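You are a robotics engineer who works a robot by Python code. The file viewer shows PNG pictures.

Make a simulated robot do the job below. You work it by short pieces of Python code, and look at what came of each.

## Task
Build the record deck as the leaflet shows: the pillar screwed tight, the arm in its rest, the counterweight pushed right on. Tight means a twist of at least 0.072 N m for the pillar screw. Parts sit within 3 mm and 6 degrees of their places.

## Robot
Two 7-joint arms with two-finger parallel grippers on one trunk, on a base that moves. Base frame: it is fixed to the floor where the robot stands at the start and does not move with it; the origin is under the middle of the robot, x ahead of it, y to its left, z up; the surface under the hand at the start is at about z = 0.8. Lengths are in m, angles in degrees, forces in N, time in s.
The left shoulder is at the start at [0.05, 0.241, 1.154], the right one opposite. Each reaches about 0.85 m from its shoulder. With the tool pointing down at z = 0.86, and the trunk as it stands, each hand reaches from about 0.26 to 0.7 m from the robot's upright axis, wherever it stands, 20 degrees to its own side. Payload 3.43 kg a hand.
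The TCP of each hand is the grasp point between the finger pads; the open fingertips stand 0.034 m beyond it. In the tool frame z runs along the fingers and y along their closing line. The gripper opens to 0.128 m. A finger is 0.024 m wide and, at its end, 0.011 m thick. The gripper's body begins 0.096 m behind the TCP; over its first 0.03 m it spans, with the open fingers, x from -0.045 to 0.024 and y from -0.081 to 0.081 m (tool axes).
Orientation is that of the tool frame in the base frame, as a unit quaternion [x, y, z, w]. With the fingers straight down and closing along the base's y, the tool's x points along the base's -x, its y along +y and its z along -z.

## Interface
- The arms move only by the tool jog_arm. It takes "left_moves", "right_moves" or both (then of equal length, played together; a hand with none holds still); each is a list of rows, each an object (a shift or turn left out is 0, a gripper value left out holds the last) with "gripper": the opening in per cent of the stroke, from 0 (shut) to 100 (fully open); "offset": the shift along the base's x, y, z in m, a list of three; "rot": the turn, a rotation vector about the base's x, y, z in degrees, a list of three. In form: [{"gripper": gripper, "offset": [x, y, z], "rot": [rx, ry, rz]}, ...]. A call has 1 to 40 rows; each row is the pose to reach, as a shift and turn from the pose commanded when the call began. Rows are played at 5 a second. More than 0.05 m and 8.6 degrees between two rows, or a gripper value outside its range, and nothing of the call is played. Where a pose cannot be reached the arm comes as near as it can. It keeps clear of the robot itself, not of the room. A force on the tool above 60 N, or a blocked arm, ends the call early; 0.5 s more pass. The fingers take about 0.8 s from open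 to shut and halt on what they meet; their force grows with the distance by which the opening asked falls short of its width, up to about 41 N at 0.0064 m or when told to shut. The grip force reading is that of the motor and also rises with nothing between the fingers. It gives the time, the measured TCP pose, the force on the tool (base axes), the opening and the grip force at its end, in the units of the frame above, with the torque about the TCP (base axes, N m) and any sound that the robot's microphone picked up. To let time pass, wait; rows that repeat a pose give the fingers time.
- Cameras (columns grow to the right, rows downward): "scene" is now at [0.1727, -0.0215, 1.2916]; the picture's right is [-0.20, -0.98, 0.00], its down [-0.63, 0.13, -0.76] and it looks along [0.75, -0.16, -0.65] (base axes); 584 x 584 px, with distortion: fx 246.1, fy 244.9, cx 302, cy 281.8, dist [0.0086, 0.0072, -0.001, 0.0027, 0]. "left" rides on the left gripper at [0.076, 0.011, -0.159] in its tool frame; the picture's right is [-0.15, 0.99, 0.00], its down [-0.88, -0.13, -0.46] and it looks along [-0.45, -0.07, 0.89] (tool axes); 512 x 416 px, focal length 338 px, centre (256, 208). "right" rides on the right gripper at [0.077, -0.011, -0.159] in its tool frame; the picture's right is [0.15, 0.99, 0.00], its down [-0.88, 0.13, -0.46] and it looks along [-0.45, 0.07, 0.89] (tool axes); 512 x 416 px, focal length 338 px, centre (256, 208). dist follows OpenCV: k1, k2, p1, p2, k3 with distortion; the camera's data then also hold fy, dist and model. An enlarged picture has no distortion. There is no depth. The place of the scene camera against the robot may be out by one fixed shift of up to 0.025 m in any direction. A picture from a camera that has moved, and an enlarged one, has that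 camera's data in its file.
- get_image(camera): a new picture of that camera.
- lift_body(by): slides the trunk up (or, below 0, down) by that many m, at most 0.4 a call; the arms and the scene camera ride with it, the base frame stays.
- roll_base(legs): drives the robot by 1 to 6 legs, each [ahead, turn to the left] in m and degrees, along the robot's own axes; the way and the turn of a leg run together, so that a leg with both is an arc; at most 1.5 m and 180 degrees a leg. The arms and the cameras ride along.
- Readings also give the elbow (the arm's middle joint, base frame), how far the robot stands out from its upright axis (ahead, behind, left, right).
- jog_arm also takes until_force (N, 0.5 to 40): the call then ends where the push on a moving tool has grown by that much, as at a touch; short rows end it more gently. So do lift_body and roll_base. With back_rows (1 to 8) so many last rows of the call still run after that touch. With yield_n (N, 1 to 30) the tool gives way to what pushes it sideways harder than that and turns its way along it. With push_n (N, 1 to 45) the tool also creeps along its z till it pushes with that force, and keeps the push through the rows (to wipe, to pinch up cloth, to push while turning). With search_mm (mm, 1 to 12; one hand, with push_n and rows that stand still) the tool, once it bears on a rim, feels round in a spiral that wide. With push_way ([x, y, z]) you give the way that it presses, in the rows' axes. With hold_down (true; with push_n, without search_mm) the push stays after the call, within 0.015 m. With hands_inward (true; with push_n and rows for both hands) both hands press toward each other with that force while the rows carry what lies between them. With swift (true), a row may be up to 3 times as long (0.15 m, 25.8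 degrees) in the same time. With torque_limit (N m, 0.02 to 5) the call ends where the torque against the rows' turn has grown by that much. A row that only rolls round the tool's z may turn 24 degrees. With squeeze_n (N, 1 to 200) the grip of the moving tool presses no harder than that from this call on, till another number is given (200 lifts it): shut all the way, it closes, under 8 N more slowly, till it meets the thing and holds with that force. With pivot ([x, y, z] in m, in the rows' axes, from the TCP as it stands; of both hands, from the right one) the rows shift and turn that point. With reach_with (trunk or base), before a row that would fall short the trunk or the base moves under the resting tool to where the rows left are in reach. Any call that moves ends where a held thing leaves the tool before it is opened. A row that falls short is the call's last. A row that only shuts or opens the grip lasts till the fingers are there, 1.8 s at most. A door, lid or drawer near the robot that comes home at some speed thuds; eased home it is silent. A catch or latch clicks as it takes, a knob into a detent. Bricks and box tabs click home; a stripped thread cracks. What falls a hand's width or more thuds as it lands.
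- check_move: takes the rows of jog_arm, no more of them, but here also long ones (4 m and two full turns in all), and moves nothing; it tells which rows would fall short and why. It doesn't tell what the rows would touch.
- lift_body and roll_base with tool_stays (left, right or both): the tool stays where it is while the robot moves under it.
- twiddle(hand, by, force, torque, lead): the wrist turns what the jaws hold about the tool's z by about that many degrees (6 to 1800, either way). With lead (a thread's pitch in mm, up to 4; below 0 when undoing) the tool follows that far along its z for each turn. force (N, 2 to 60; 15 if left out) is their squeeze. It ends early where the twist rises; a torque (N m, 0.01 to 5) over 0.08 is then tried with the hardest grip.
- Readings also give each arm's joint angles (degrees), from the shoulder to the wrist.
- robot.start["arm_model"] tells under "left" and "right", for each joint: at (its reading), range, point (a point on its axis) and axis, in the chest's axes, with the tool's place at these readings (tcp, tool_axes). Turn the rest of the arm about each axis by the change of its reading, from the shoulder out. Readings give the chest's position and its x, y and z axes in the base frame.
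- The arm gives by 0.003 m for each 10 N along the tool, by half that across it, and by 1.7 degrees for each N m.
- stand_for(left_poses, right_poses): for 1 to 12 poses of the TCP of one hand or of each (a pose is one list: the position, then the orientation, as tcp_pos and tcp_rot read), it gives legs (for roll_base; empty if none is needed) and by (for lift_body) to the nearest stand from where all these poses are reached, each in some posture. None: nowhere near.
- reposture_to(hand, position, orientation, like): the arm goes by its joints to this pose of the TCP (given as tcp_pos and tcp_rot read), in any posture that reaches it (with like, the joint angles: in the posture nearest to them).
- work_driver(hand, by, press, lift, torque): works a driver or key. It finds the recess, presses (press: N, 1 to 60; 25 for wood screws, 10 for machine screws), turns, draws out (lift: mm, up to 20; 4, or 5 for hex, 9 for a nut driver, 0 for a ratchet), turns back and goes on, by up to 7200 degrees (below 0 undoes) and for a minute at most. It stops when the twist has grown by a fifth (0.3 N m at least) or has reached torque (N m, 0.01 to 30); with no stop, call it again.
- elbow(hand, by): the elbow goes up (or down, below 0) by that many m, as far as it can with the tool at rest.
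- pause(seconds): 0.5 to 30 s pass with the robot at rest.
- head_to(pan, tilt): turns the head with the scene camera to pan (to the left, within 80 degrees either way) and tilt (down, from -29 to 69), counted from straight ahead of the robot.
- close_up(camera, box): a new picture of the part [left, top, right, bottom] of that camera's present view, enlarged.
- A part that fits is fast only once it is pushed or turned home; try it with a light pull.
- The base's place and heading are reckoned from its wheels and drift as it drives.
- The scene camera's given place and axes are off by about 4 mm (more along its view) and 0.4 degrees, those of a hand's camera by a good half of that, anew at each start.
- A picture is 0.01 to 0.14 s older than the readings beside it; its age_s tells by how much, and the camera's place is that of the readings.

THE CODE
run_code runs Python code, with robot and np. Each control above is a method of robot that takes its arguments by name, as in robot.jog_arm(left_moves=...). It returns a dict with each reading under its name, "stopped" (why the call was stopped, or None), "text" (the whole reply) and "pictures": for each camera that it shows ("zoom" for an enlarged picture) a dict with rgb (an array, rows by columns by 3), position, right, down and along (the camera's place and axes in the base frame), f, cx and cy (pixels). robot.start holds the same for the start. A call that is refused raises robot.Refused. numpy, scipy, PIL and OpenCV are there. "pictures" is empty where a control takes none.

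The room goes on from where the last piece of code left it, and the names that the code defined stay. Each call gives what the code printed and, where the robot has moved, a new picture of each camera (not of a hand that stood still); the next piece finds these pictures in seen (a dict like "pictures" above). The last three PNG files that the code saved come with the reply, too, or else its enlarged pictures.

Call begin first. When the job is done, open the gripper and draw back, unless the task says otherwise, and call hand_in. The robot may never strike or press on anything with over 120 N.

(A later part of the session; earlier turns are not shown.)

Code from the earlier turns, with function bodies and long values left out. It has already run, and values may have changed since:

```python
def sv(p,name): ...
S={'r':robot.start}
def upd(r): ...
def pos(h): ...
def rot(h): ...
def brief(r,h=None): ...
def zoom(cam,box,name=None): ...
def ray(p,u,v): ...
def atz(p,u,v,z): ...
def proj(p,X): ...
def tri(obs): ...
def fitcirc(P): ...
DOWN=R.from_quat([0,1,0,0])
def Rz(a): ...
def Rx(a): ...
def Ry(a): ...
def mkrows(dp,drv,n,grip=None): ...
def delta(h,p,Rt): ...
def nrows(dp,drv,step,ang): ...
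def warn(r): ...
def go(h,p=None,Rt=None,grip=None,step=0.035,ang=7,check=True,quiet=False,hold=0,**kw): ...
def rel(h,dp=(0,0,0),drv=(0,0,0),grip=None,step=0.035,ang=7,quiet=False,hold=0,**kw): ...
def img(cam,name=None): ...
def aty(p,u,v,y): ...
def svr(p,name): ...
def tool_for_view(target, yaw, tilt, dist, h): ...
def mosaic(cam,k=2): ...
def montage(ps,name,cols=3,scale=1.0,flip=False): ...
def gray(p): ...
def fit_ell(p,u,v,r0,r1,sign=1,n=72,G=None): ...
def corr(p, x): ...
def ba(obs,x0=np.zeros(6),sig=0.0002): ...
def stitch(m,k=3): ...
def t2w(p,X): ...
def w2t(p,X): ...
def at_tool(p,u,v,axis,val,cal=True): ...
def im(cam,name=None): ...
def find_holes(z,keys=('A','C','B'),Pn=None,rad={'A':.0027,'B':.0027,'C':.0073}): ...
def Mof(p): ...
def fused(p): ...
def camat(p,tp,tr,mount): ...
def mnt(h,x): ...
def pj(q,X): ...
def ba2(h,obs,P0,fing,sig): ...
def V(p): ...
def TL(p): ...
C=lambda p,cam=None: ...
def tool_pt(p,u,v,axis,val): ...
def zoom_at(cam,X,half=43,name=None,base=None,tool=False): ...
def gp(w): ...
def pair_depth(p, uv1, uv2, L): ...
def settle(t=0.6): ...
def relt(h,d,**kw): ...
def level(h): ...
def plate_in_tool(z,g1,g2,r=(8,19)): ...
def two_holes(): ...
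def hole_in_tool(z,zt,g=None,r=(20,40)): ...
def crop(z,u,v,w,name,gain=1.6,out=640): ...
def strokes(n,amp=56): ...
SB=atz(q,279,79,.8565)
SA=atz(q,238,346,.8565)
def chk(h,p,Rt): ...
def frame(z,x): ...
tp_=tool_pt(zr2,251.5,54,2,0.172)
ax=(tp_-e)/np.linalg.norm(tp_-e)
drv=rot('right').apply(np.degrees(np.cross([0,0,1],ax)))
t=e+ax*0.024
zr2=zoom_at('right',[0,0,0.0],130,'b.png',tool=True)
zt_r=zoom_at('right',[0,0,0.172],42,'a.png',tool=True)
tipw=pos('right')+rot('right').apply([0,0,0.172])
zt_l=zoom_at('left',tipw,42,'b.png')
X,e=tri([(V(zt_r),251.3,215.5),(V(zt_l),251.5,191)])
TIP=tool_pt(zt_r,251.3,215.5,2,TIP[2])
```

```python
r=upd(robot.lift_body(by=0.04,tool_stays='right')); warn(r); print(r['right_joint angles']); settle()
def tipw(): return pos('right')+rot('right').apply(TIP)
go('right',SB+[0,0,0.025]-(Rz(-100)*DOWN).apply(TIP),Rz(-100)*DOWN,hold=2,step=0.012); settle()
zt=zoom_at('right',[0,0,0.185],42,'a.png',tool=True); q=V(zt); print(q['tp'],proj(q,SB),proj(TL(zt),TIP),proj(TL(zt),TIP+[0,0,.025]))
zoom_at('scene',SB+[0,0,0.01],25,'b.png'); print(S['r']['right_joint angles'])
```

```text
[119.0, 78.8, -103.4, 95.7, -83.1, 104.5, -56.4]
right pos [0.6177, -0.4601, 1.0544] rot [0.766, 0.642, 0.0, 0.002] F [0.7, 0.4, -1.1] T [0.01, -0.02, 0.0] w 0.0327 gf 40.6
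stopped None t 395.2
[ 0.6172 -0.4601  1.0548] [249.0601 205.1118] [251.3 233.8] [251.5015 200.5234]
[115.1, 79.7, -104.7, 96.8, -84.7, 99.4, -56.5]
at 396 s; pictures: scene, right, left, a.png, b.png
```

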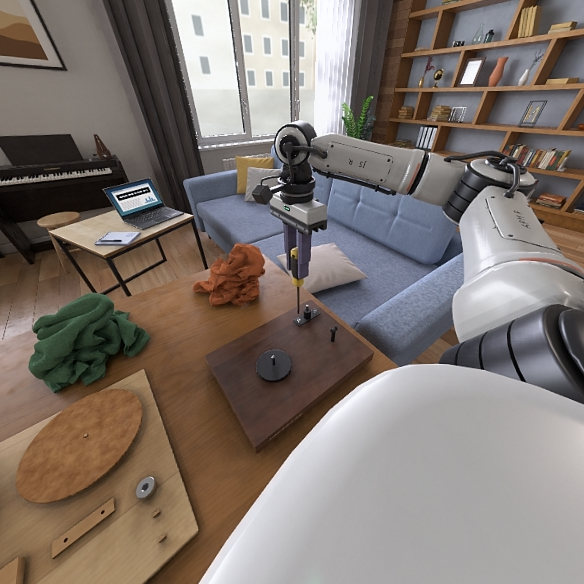

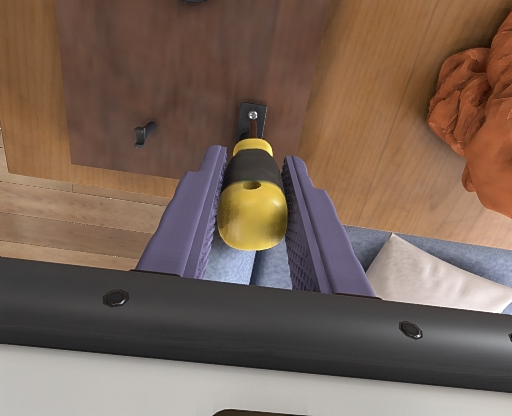

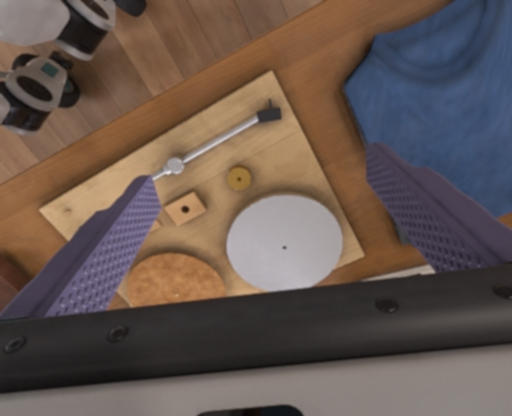

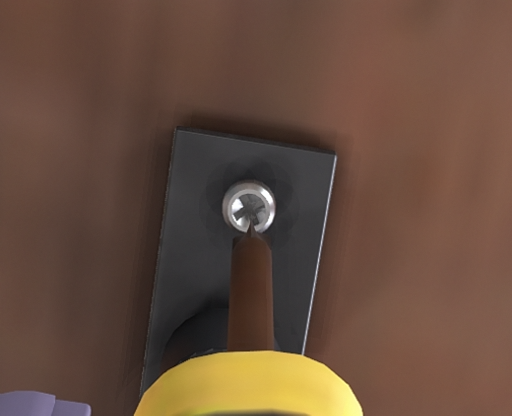

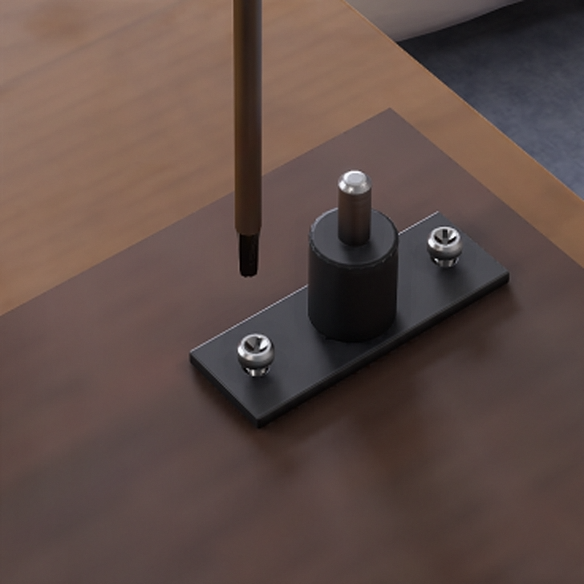

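```python
def aim(z,uv,zhead,gap):
    h=V(z)['tp'][2]-zhead; t=tool_pt(z,*uv,2,h); dt=t-TIP; print('offset mm',dt*1e3)
    d=rot('right').apply(dt); d[2]+=gap; return d
rel('right',aim(zt,(249.5,210),SB[2],0.006),hold=2,step=0.005); settle()
zt=zoom_at('right',[0,0,0.185],42,tool=True); q=V(zt); print(q['tp'],proj(q,SB),proj(TL(zt),TIP),proj(TL(zt),TIP+[0,0,.006]))
crop(zt,251,230,60,'a.png',1.3)
zoom_at('scene',SB+[0,0,0.005],18,'b.png');
```

```text
offset mm [-1.4671 -0.1281 24.3102]
right pos [0.6156, -0.4602, 1.0368] rot [0.766, 0.642, 0.0, 0.002] F [0.0, -0.1, -0.7] T [0.03, -0.01, 0.0] w 0.0327 gf 41.4
stopped None t 397.1
[ 0.6152 -0.46    1.0364] [262.1315 230.223 ] [251.3 233.8] [251.3508 225.4069]
at 398 s; pictures: scene, right, a.png, b.png
```

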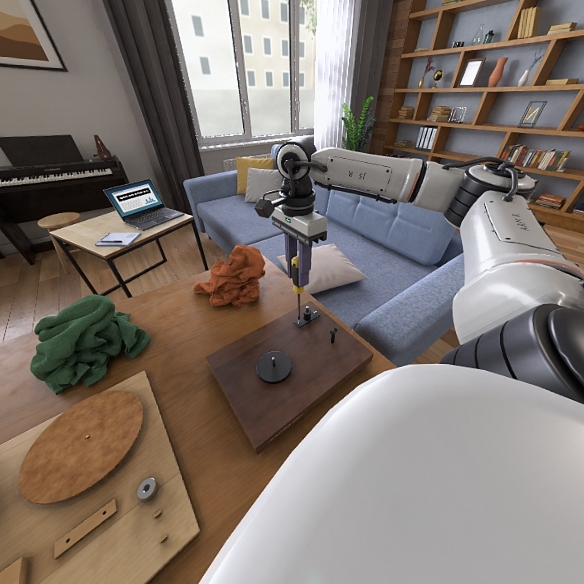

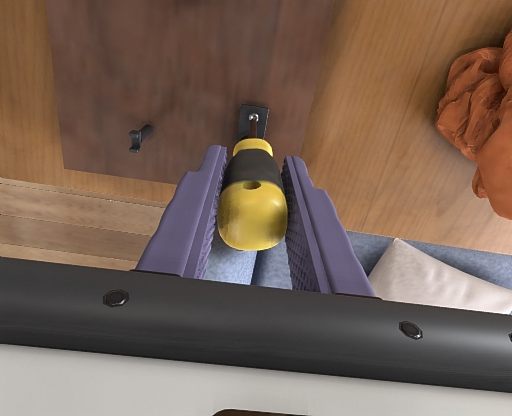

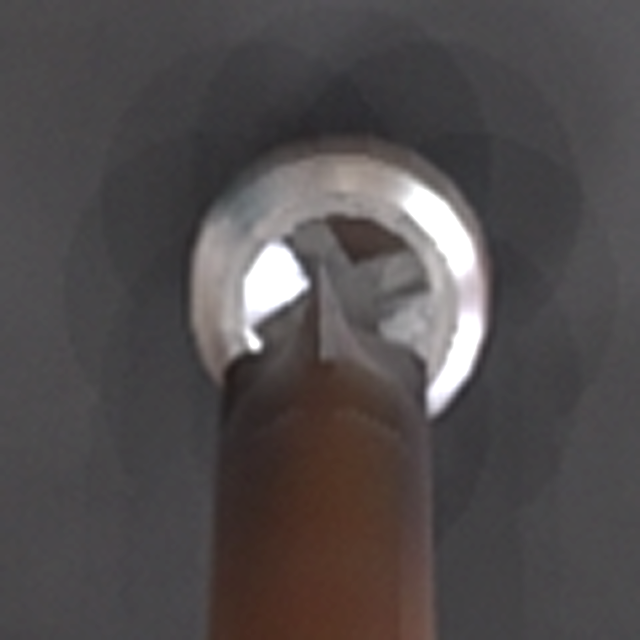

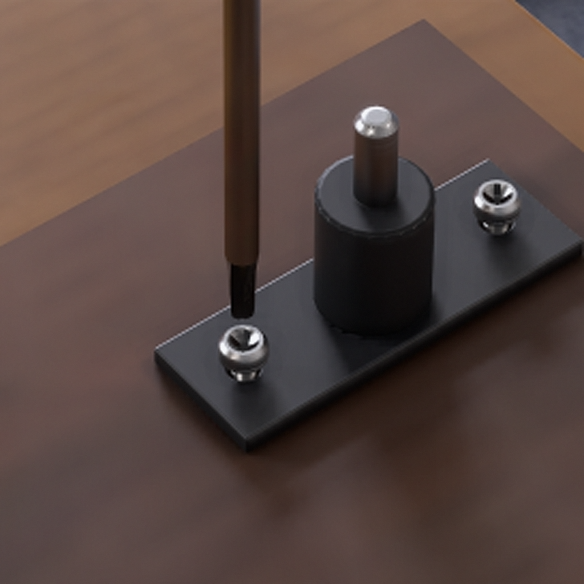

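```python
r=upd(robot.work_driver(hand='right',by=2400,press=10,lift=4,torque=0.14)); print(r['text'])
zoom_at('scene',SB+[0,0,0.005],18,'b.png');
```

```text
time_s: 453.8
left_tcp_pos: [0.5499, 0.366, 1.1711]
left_tcp_rot: [0.26, 0.965, 0.0, 0.001]
left_force: [0.2, 0.1, 0.1]
left_torque: [-0.03, 0.01, 0.0]
left_grip_width: 0.1282
left_gripper_force: 0.0
left_joint angles: [122.1, 61.7, -100.1, 96.8, 107.3, -106.2, -0.5]
left_elbow: [0.2919, 0.491, 1.3197]
right_tcp_pos: [0.617, -0.4637, 1.0306]
right_tcp_rot: [-0.637, 0.771, -0.003, -0.003]
right_force: [0.3, 0.9, -0.9]
right_torque: [0.01, -0.04, 0.0]
right_grip_width: 0.0327
right_gripper_force: 40.7
right_joint angles: [62.4, 79.8, -52.3, 98.3, -93.6, 101.2, 124.0]
right_elbow: [0.3349, -0.5586, 1.2089]
trunk travel left (down, up): [-0.4, 0.001]
robot x, y, heading: [0.1547, -0.0301, 6.7]
stands out: [0.493, 0.28, 0.569, 0.603]
chest position: [0.1591, -0.0315, 1.2327]
chest axes: [[0.9936, 0.1129, -0.0001], [-0.1129, 0.9936, 0.0001], [0.0001, -0.0001, 1.0]]
head pan, tilt: [-54.9, 37.9]
turned: 678.0
at 454 s; pictures: scene, right, b.png
```

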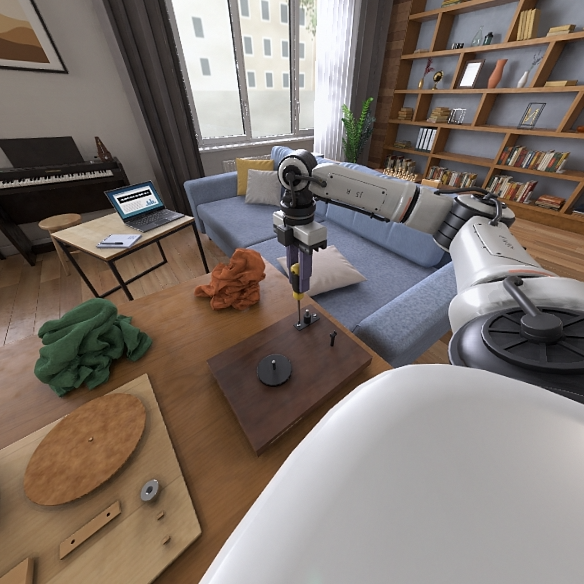

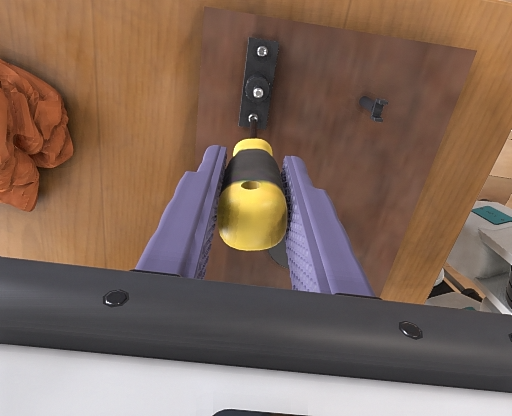

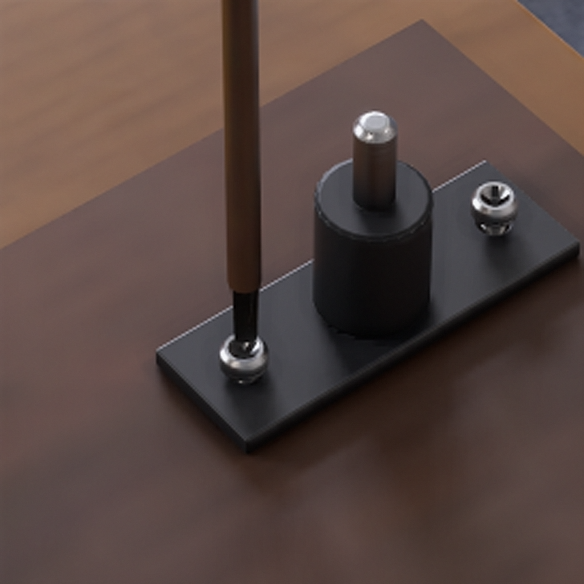

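```python
rel('right',[0,0,0.004],hold=1,quiet=True); settle()
r=upd(robot.work_driver(hand='right',by=2400,press=10,lift=4,torque=0.14)); warn(r); brief(r,'right'); print(r['right_joint angles'])
zoom_at('scene',SB+[0,0,0.005],18,'b.png');
```

```text
>> turned: 483.0
right pos [0.6158, -0.463, 1.0287] rot [-0.556, 0.831, -0.002, -0.003] F [-0.9, -0.8, -0.5] T [-0.06, 0.02, -0.02] w 0.0327 gf 40.9
stopped None t 513.8
[47.3, 76.3, -33.6, 98.1, -97.7, 105.8, 134.8]
at 514 s; pictures: scene, right, left, b.png
```

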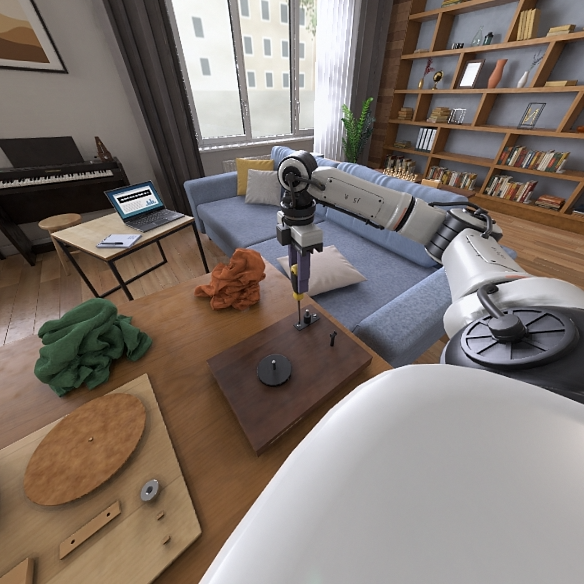

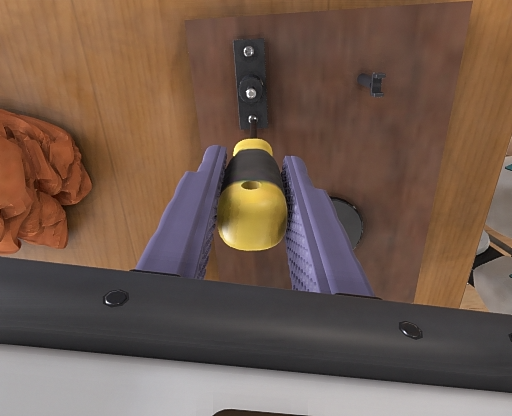

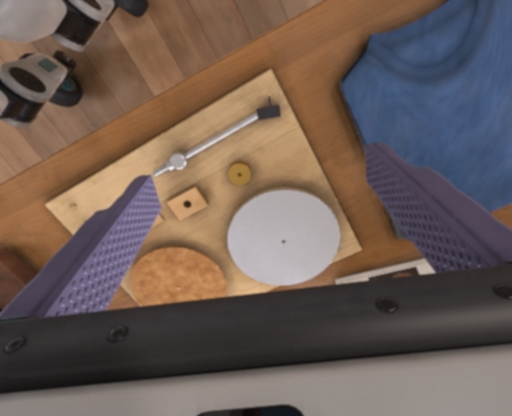

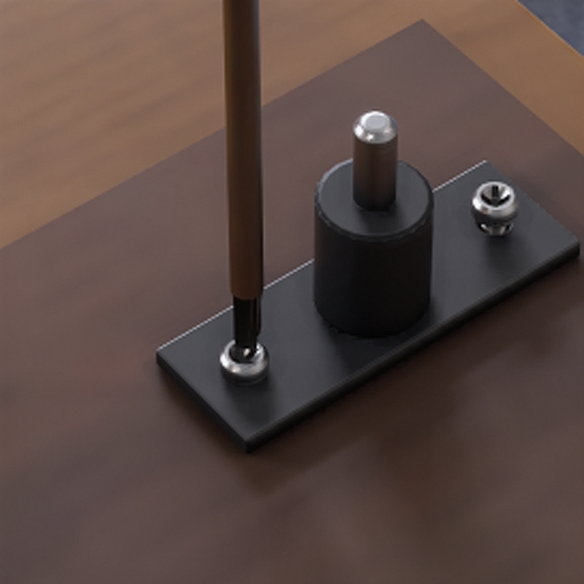

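```python
rel('right',[0,0,0.004],hold=1,quiet=True); settle()
r=upd(robot.work_driver(hand='right',by=2400,press=10,lift=4,torque=0.14)); warn(r); brief(r,'right'); print(r['right_joint angles'])
zoom_at('scene',SB+[0,0,0.005],18,'b.png');
```

```text
>> turned: 43.0
  >> stopped: the twist has grown
right pos [0.6154, -0.4644, 1.0251] rot [-0.671, 0.741, -0.005, -0.001] F [-0.3, 1.2, -0.8] T [0.01, 0.08, 0.01] w 0.0325 gf 40.8
stopped the twist has grown t 542.6
[44.2, 75.9, -30.6, 98.6, -98.6, 105.5, 118.1]
at 543 s; pictures: scene, right, left, b.png
```

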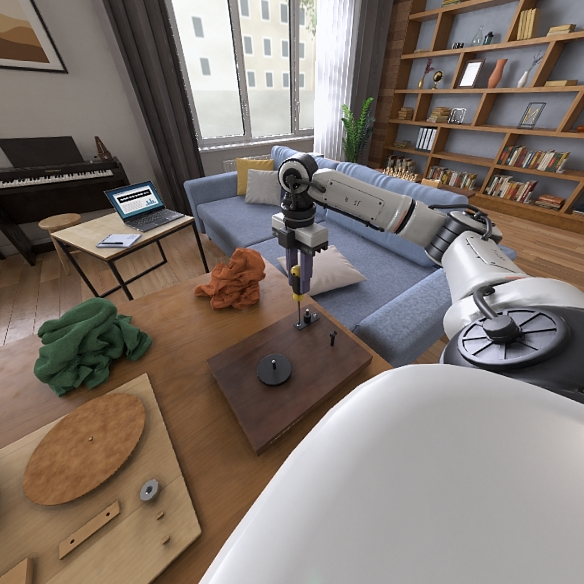

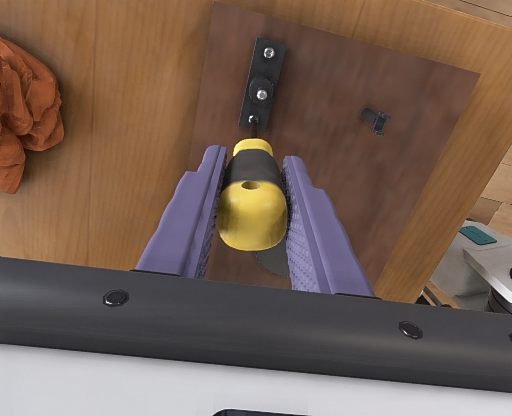

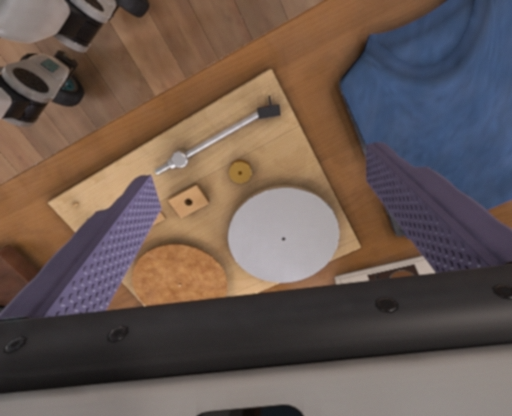

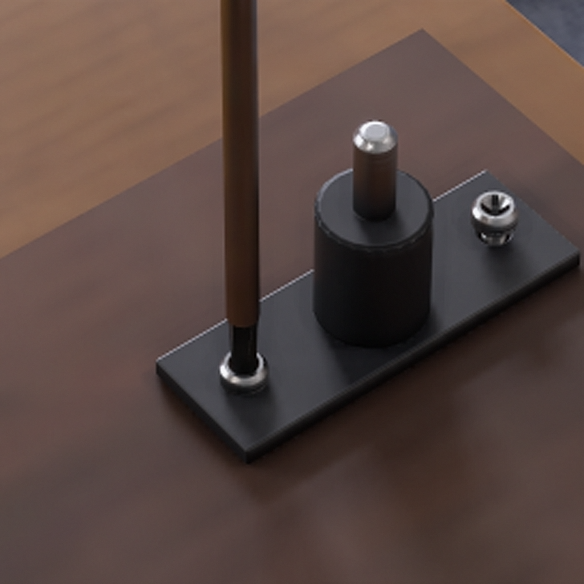

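```python
def meanT(h='right',n=6):
    T=[];F=[]
    for i in range(n):
        r=upd(robot.pause(seconds=0.5)); T.append(r[h+'_torque']); F.append(r[h+'_force'])
    return np.mean(T,0),np.mean(F,0)
def yaw(h='right'):
    x=-rot(h).apply([1,0,0]); return np.degrees(np.arctan2(x[1],x[0]))
print('rest',meanT(),yaw())
piv=[float(x) for x in rot('right').apply(TIP)]
for i in range(8):
    r=upd(robot.jog_arm(right_moves=[{'rot':[0,0,-1]},{'rot':[0,0,-2]},{'rot':[0,0,-2]}],push_n=9,hold_down=True,pivot=piv,torque_limit=0.15)); warn(r)
    T,F=meanT(n=5); print(i,round(yaw(),1),pos('right'),'T',T,'F',F)
    if T[2]>0.10 or r['stopped']: break
```

```text
rest (array([0.1   , 0.085 , 0.0017]), array([-0.6833,  0.9667, -0.2   ])) 84.24596498110064
0 82.5 [ 0.6153 -0.4636  1.0229] T [0.126 0.192 0.046] F [-0.9   1.14  7.22]
1 80.2 [ 0.6149 -0.4631  1.0243] T [0.146 0.184 0.042] F [-1.34  0.42  8.28]
2 78.6 [ 0.6157 -0.4643  1.0255] T [0.128 0.208 0.062] F [-1.64  0.38  7.96]
3 76.3 [ 0.6152 -0.4621  1.0234] T [0.09  0.15  0.062] F [-0.8   0.66  8.08]
4 74.5 [ 0.6157 -0.4626  1.024 ] T [0.088 0.182 0.04 ] F [-1.34  0.64  9.  ]
5 72.4 [ 0.6155 -0.4619  1.025 ] T [0.104 0.102 0.066] F [-0.54  0.66  6.96]
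6 70.4 [ 0.6144 -0.4618  1.0242] T [0.098 0.134 0.066] F [-0.76  0.42  6.86]
7 68.2 [ 0.6155 -0.463   1.0237] T [0.106 0.226 0.078] F [-1.18  0.86  9.32]
at 574 s; pictures: scene, right
```

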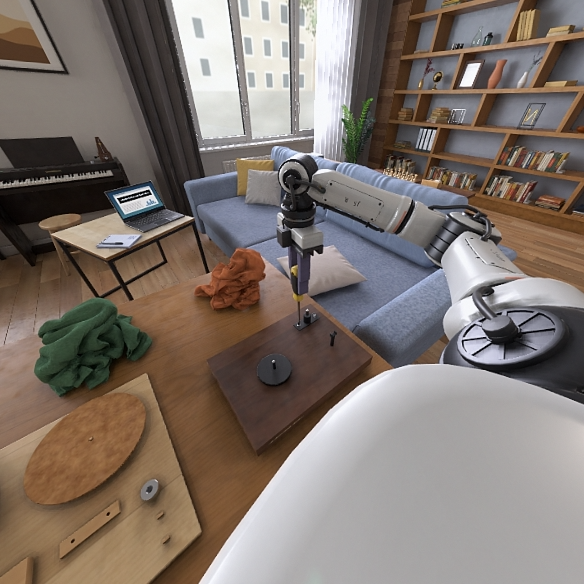

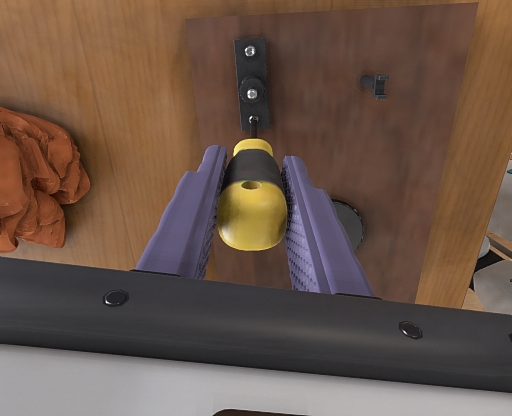

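```python
def snug(goal=0.115,steps=12,da=3):
    for i in range(steps):
        piv=[float(x) for x in rot('right').apply(TIP)]
        r=upd(robot.jog_arm(right_moves=[{'rot':[0,0,-da/2]},{'rot':[0,0,-da]},{'rot':[0,0,-da]}],push_n=10,hold_down=True,pivot=piv,torque_limit=0.15)); warn(r)
        T,F=meanT(n=8); print(i,round(yaw(),1),pos('right'),'T',T,'F',F,r['right_grip_width'])
        if T[2]>goal or r['stopped']: break
snug(steps=8)
zt=zoom_at('right',[0,0,0.175],42,tool=True); crop(zt,251,210,60,'a.png',1.3)
zoom_at('scene',SB+[0,0,0.005],18,'b.png');
```

```text
0 65.5 [ 0.6158 -0.4612  1.0244] T [0.0975 0.1775 0.0325] F [-1.2875  0.775   9.1625] 0.0325
1 62.5 [ 0.6171 -0.4636  1.0234] T [0.1062 0.1975 0.0587] F [-1.225   0.5375  9.725 ] 0.0325
2 59.5 [ 0.617  -0.4626  1.0237] T [0.155  0.22   0.0762] F [-1.2875  0.65    9.45  ] 0.0325
3 56.2 [ 0.616  -0.461   1.0252] T [0.0575 0.1175 0.045 ] F [-0.6625  0.3125  8.9   ] 0.0325
4 53.5 [ 0.6169 -0.463   1.0244] T [0.0988 0.165  0.0988] F [-1.05    0.9125  8.8875] 0.0325
  >> stopped in row 3 (right hand): the torque grew by the amount asked; the commanded pose is now the measured one
5 50.8 [ 0.617  -0.4635  1.0244] T [0.1037 0.0975 0.0475] F [-0.4625  0.5625 -0.2375] 0.0325
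at 606 s; pictures: scene, right, a.png, b.png
```

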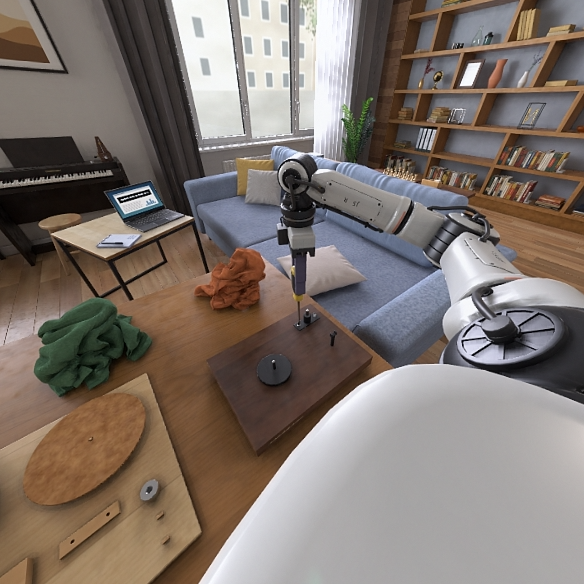

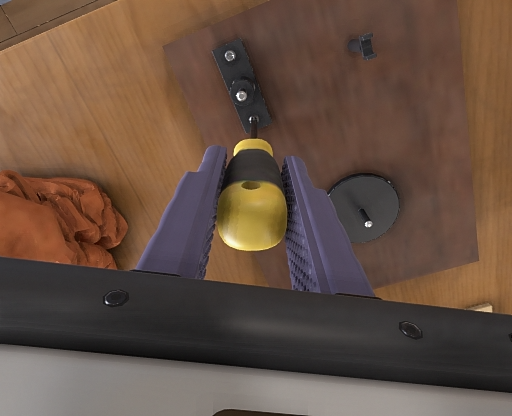

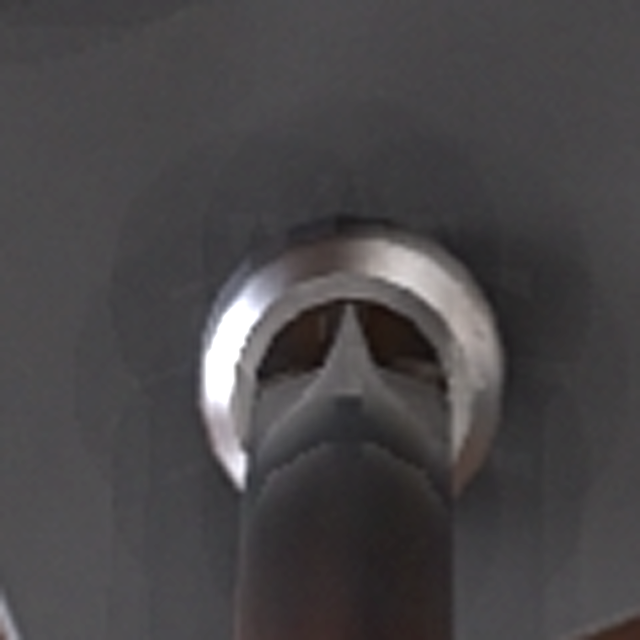

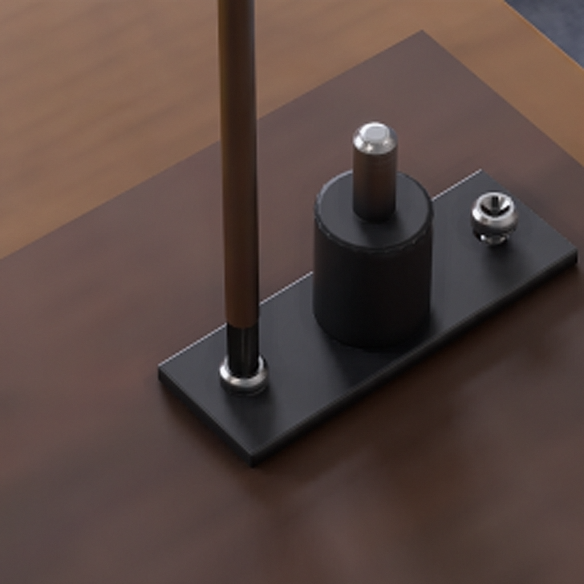

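```python
snug(goal=0.10,steps=5,da=1)
```

```text
0 50.1 [ 0.6164 -0.4631  1.0244] T [0.1275 0.23   0.11  ] F [-1.5875  0.4375  9.175 ] 0.0325
at 612 s; pictures: scene
```

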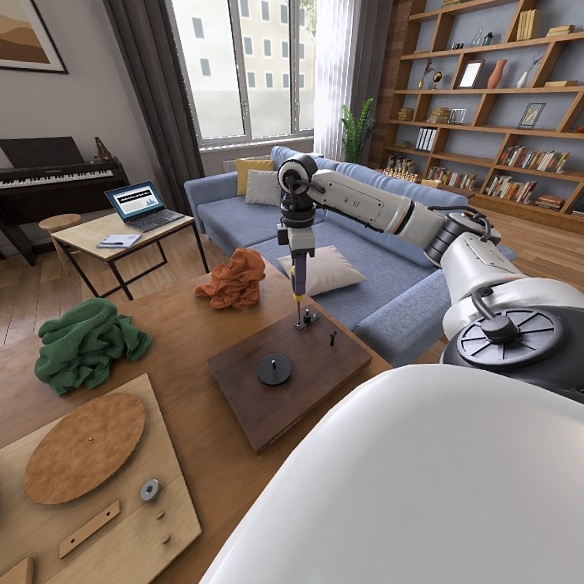

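```python
snug(goal=0.10,steps=1,da=1)
rel('right',[0,0,0.0],[0,0,2],quiet=True)
rel('right',[0,0,0.02],step=0.004,quiet=True)
rel('right',[0,0,0.045],step=0.015,quiet=True); settle()
print(tipw())
rel('right',[0,0,0],[0,0,-100-yaw()+(360 if False else 0)] if False else [0,0,0],quiet=True)
print(S['r']['right_joint angles'],yaw())
r=upd(robot.elbow(hand='right',by=0.04)); warn(r); print(r['right_joint angles'],r['right_elbow'])
print(robot.check_move(right_moves=[{'rot':[0,0,90]},{'rot':[0,0,170]}])['text'])
```

```text
0 49.2 [ 0.6163 -0.4636  1.0221] T [0.1188 0.1975 0.0987] F [-1.1875  0.625   9.475 ] 0.0325
[ 0.619  -0.4642  0.9089]
[60.9, 75.4, -38.8, 96.3, -95.5, 113.5, 152.3] 50.566004966998804
[92.3, 79.7, -76.7, 96.2, -88.3, 105.4, 152.6] [0.3435, -0.5556, 1.2416]
every row is in reach
at 622 s; pictures: scene, right
```

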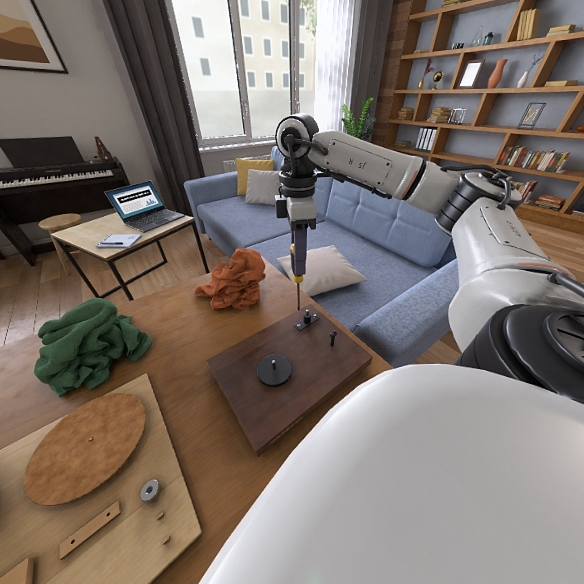

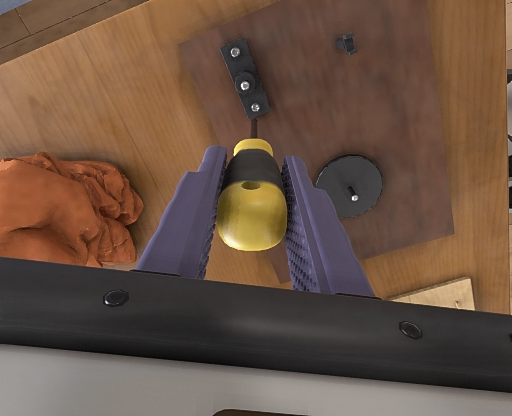

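```python
rel('right',[0,0,0],[0,0,110],quiet=True,ang=8)
rel('right',(SA-SB)*[1,1,0],[0,0,100],quiet=True,ang=8,hold=1); settle()
go('right',SA+[0,0,0.025]-(Rz(-100)*DOWN).apply(TIP),Rz(-100)*DOWN,hold=2,step=0.008); settle()
zt=zoom_at('right',[0,0,0.185],42,'a.png',tool=True); q=V(zt); print(q['tp'],proj(q,SA),proj(TL(zt),TIP),proj(TL(zt),TIP+[0,0,.025]))
zoom_at('scene',SA+[0,0,0.01],25,'b.png'); print(S['r']['right_joint angles'])
```

```text
right pos [0.6068, -0.5196, 1.0563] rot [0.766, 0.643, -0.001, -0.004] F [0.2, 0.3, -0.3] T [0.01, -0.01, 0.01] w 0.0325 gf 40.9
stopped None t 630.6
[ 0.6065 -0.5198  1.0563] [257.1872 207.1686] [251.3 233.8] [251.5015 200.5234]
[86.1, 84.7, -74.7, 91.0, -89.9, 101.7, -67.1]
at 631 s; pictures: scene, right, a.png, b.png
```

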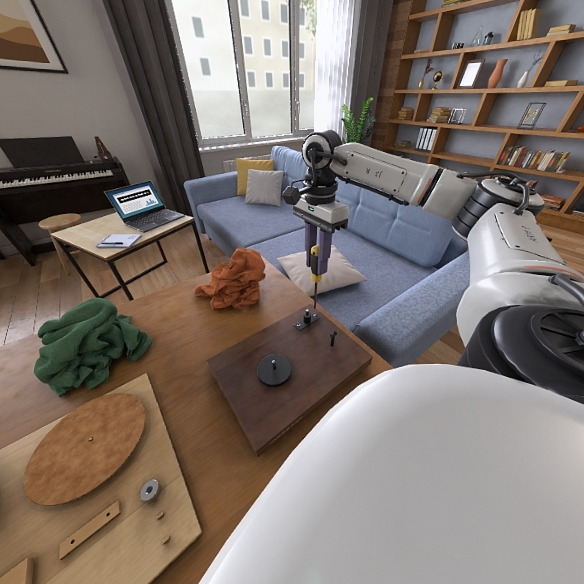

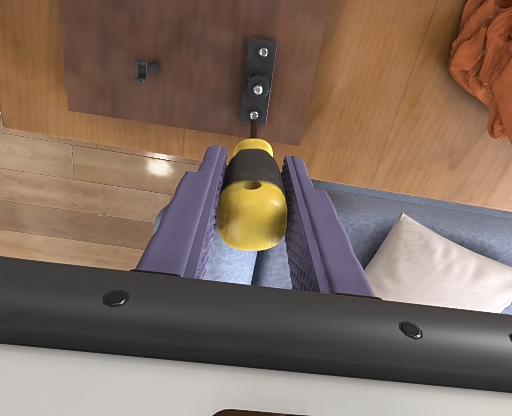

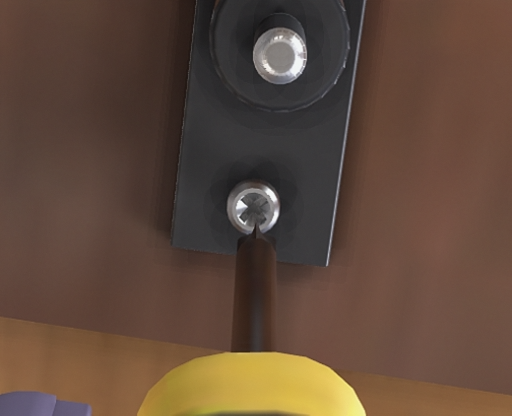

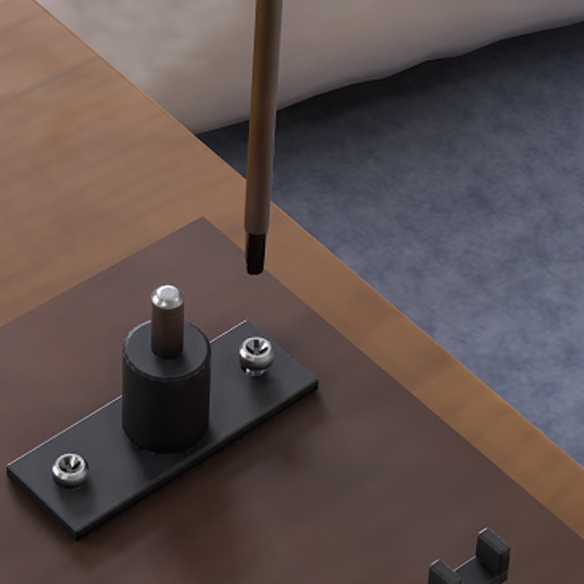

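```python
TIP=tool_pt(zt,256.5,234.5,2,TIP[2]); print(TIP)
rel('right',aim(zt,(254,209.5),SA[2],0.006),hold=2,step=0.005); settle()
zt=zoom_at('right',[0,0,0.185],42,tool=True); q=V(zt); print(q['tp'],proj(TL(zt),TIP),proj(TL(zt),TIP+[0,0,.006]))
crop(zt,256,230,60,'a.png',1.3)
zoom_at('scene',SA+[0,0,0.005],18,'b.png');
```

```text
[-0.0014  0.0006  0.174 ]
offset mm [-1.6003 -0.172  25.817 ]
right pos [0.6074, -0.5236, 1.0377] rot [0.767, 0.642, -0.001, -0.003] F [-0.7, -0.6, -0.5] T [-0.02, 0.01, 0.02] w 0.0325 gf 41.2
stopped None t 632.5
[ 0.607  -0.5233  1.0378] [256.5 234.5] [256.4672 226.0971]
at 633 s; pictures: scene, right, a.png, b.png
```

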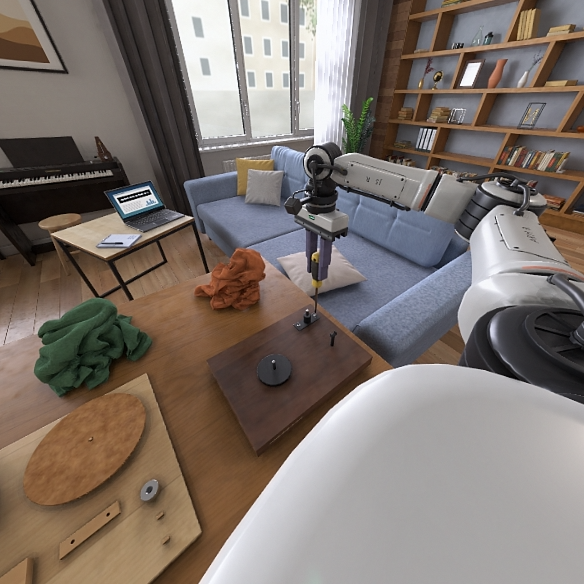

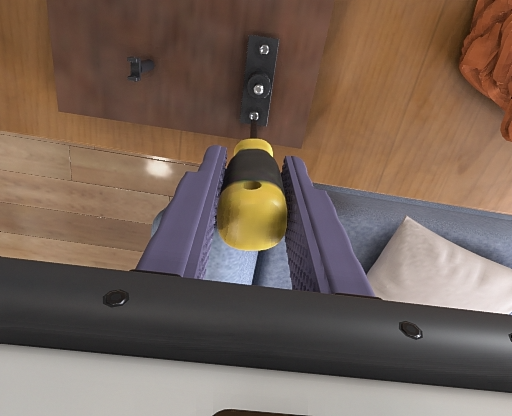

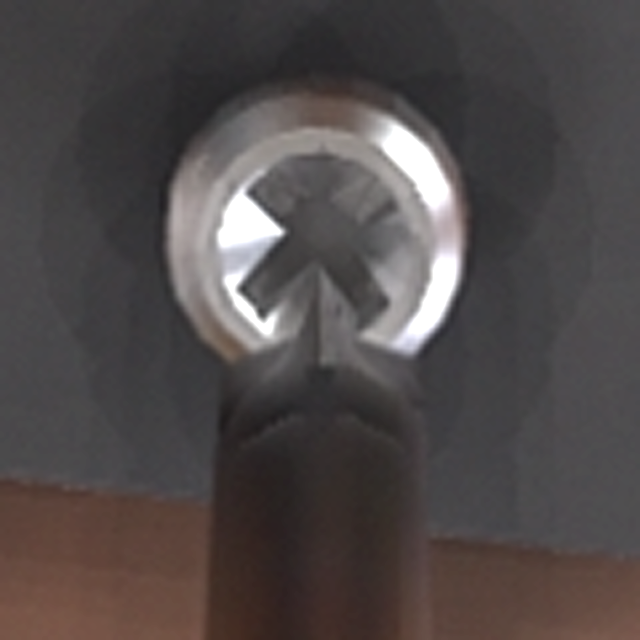

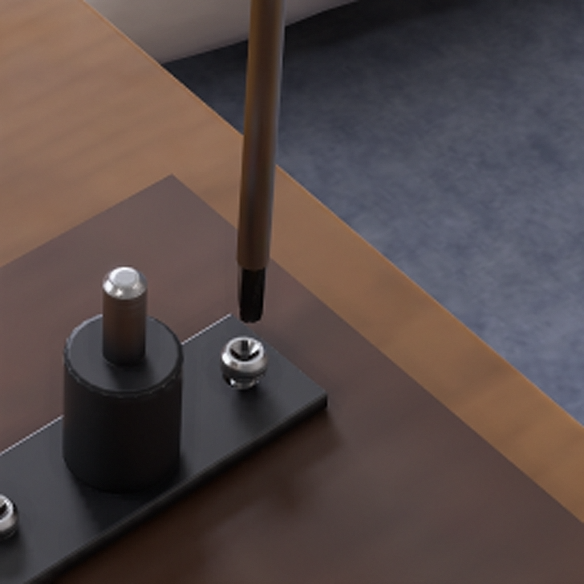

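```python
d=rot('right').apply([0.0012,0,0]); d[2]=-0.001
rel('right',d,hold=2,quiet=True); settle()
r=upd(robot.work_driver(hand='right',by=2400,press=10,lift=4,torque=0.16)); warn(r); brief(r,'right'); print(r['right_joint angles'])
zoom_at('scene',SA+[0,0,0.005],18,'b.png');
```

```text
>> turned: 688.0
right pos [0.6061, -0.5221, 1.0308] rot [-0.561, 0.828, -0.002, -0.001] F [0.5, 0.0, -0.1] T [-0.01, 0.05, -0.01] w 0.0324 gf 41.0
stopped None t 687.9
[48.5, 84.1, -38.3, 92.4, -93.8, 100.5, 124.2]
at 688 s; pictures: scene, right, left, b.png
```

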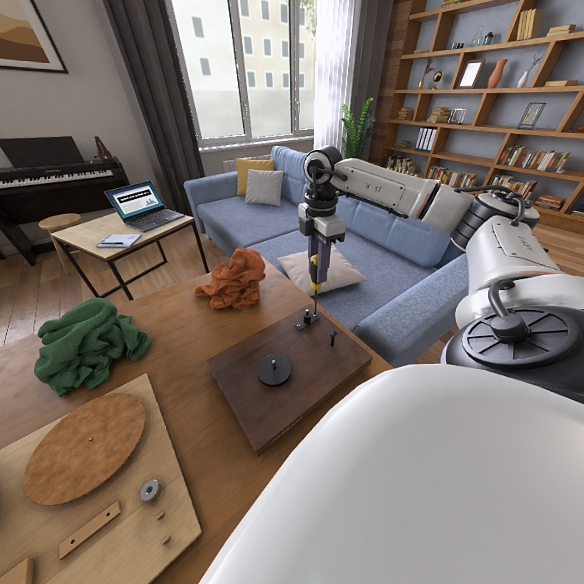

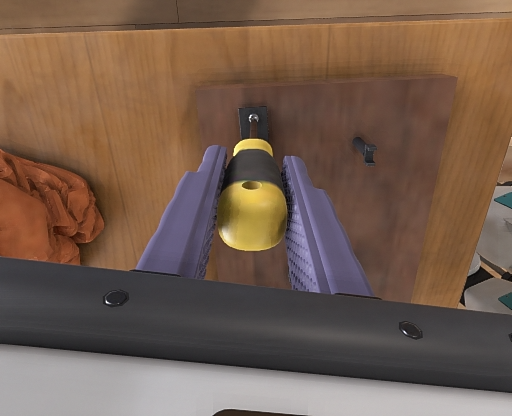

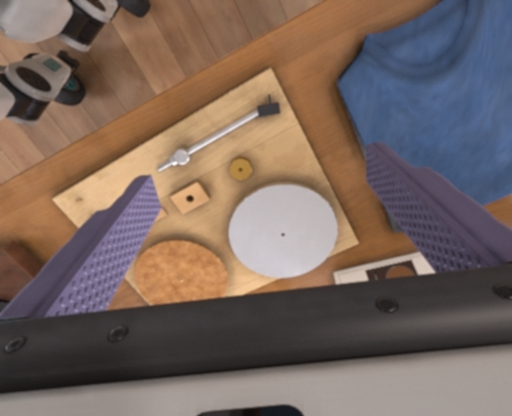

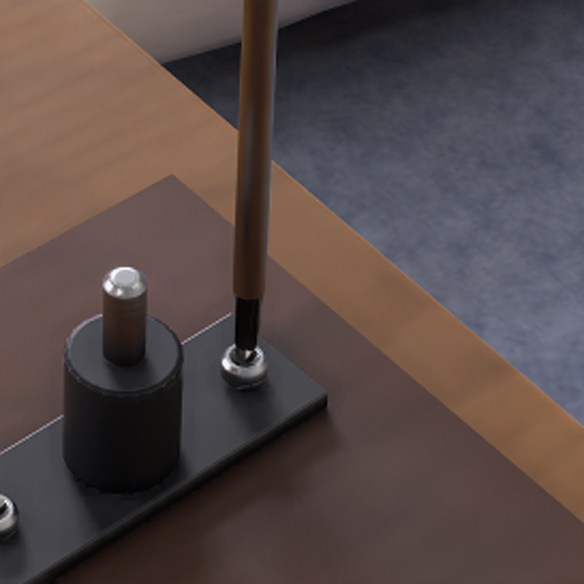

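```python
rel('right',[0,0,0.004],hold=1,quiet=True); settle()
r=upd(robot.work_driver(hand='right',by=2400,press=10,lift=4,torque=0.16)); warn(r); brief(r); print(r['right_joint angles'],r['chest position'])
zoom_at('scene',SA+[0,0,0.005],18,'b.png');
```

```text
>> turned: 111.0
left pos [0.5497, 0.3664, 1.2244] rot [0.26, 0.965, 0.0, 0.001] F [0.3, 0.3, 0.8] T [0.0, 0.02, 0.01] w 0.1282 gf 0.1
right pos [0.6049, -0.5244, 1.0286] rot [-0.483, 0.875, 0.001, -0.002] F [-0.4, 0.1, -0.4] T [0.0, 0.0, 0.02] w 0.0324 gf 41.8
stopped None t 736.6
[41.4, 83.1, -30.3, 92.0, -94.8, 101.7, 134.2] [0.1578, -0.0329, 1.232]
at 737 s; pictures: scene, right, left, b.png
```

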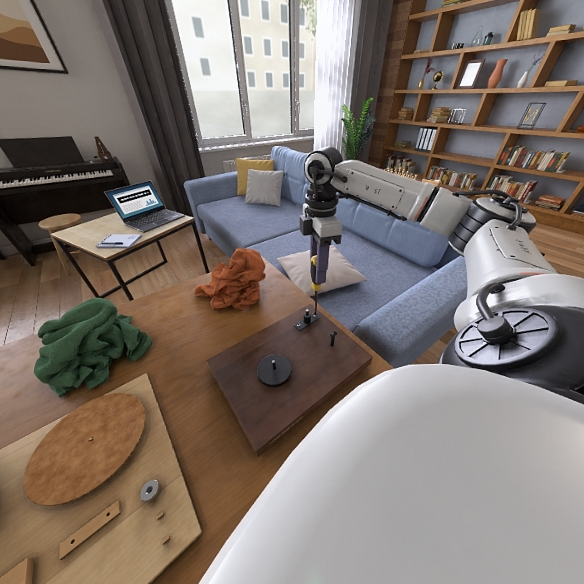

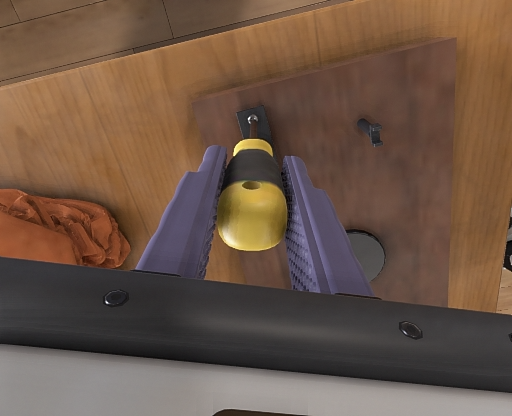

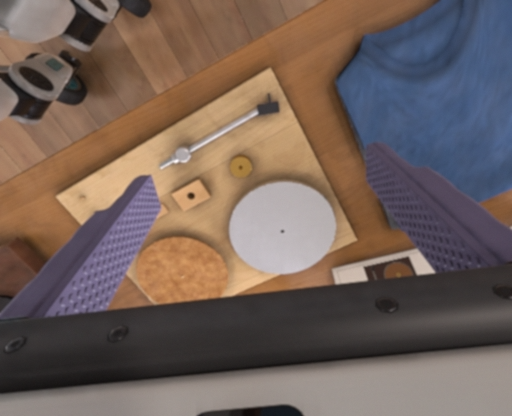

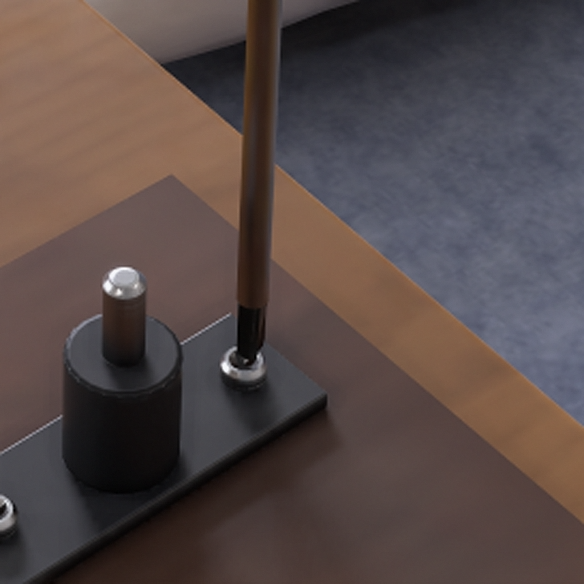

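```python
rel('right',[0,0,0.008],hold=1,quiet=True,step=0.004)
rel('right',[0,0,0],[0,0,110],quiet=True,ang=8); rel('right',[0,0,0],[0,0,110],quiet=True,ang=8)
r=upd(robot.elbow(hand='right',by=0.04)); warn(r)
rel('right',[0,0,0],level('right'),hold=1,pivot=[float(x) for x in rot('right').apply(TIP)]); settle()
zt=zoom_at('right',[0,0,0.185],42,tool=True); q=V(zt); print(q['tp'],proj(TL(zt),TIP),proj(TL(zt),[TIP[0],TIP[1],q['tp'][2]-0.8548]),S['r']['right_joint angles'])
crop(zt,256,230,60,'a.png',1.3)
zoom_at('scene',SA+[0,0,0.005],18,'b.png');
```

```text
right pos [0.6047, -0.5236, 1.0361] rot [0.656, 0.754, 0.001, -0.001] F [-0.8, 0.1, -0.9] T [0.0, -0.01, 0.01] w 0.0324 gf 40.9
stopped None t 748.1
[ 0.6046 -0.5232  1.0375] [256.5 234.5] [256.4528 222.3983] [98.2, 86.3, -91.3, 92.0, -89.0, 96.7, -85.7]
at 749 s; pictures: scene, right, a.png, b.png
```

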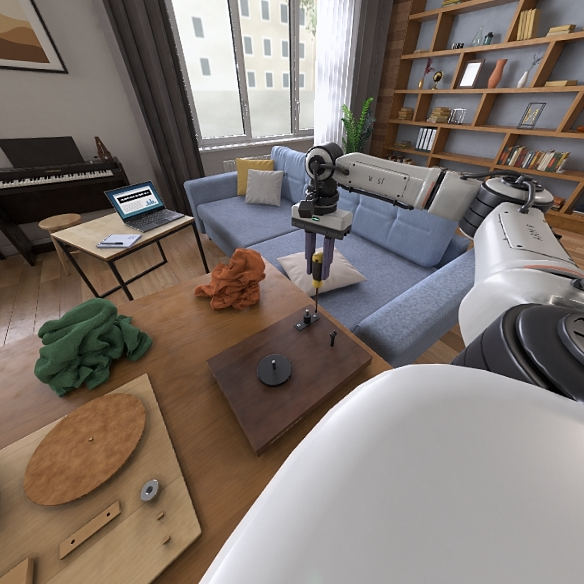

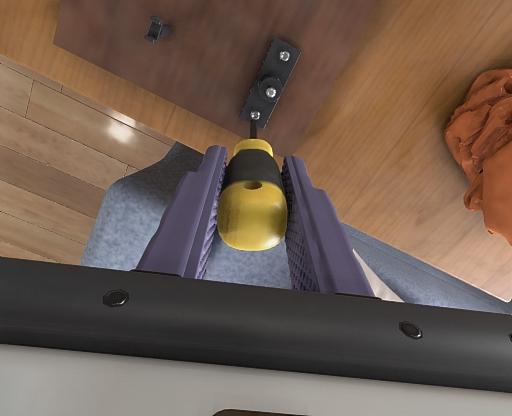

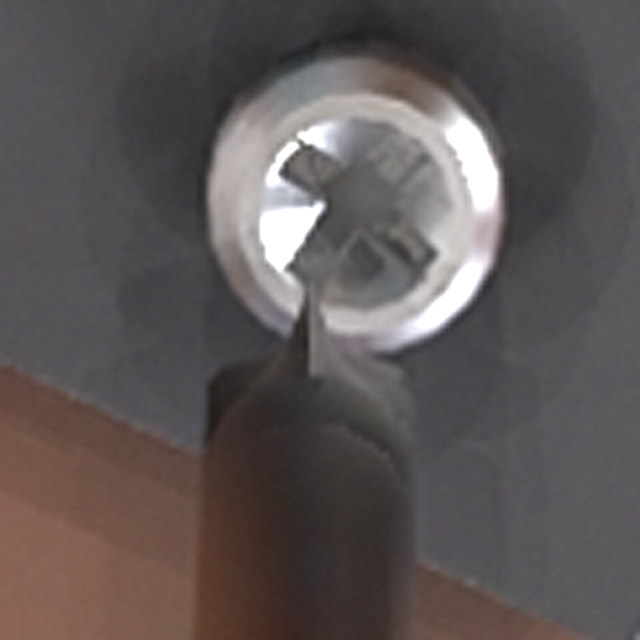

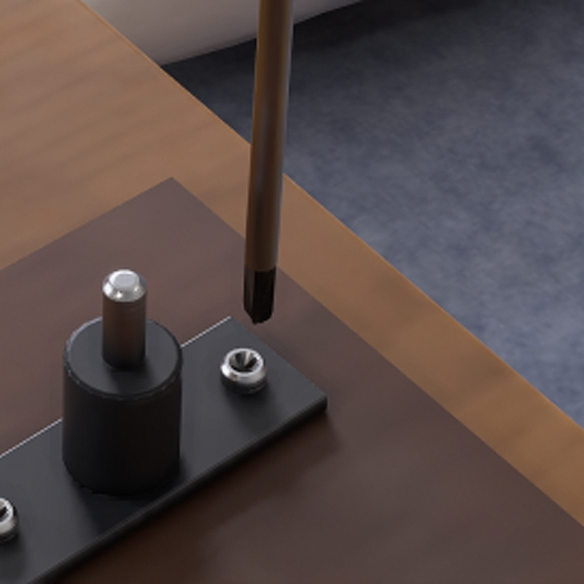

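```python
TIP=tool_pt(zt,254.3,233.2,2,TIP[2]); print(TIP)
def pv(): return [float(x) for x in rot('right').apply(TIP)]
d=aim(zt,(263.9,210.3),0.8548,0.004)
rel('right',d,[0,0,-27.5],hold=2,step=0.005,ang=6,pivot=pv()); settle()
def look_tip(zhead,Sx):
    zt=zoom_at('right',[0,0,0.185],42,tool=True); q=V(zt); 
    e=proj(TL(zt),[TIP[0],TIP[1],q['tp'][2]-zhead]); print('tp',q['tp'],'head should be at crop px',(e-[196,170])*640/120,'yaw',yaw(),S['r']['right_joint angles'])
    crop(zt,256,230,60,'a.png',1.3); zoom_at('scene',Sx+[0,0,0.005],18,'b.png'); return zt
zt=look_tip(0.8548,SA)
```

```text
[-0.0012  0.0003  0.174 ]
offset mm [1.9364 1.2846 8.7037]
right pos [0.6084, -0.5215, 1.0328] rot [0.816, 0.577, 0.001, -0.002] F [-0.1, -0.2, -0.4] T [-0.01, 0.0, 0.0] w 0.0324 gf 41.5
stopped None t 750.2
tp [ 0.6081 -0.5209  1.0329] head should be at crop px [310.9428 306.3956] yaw -109.37781132715956 [96.3, 85.8, -90.2, 91.9, -89.1, 96.1, -57.9]
at 751 s; pictures: scene, right, a.png, b.png
```

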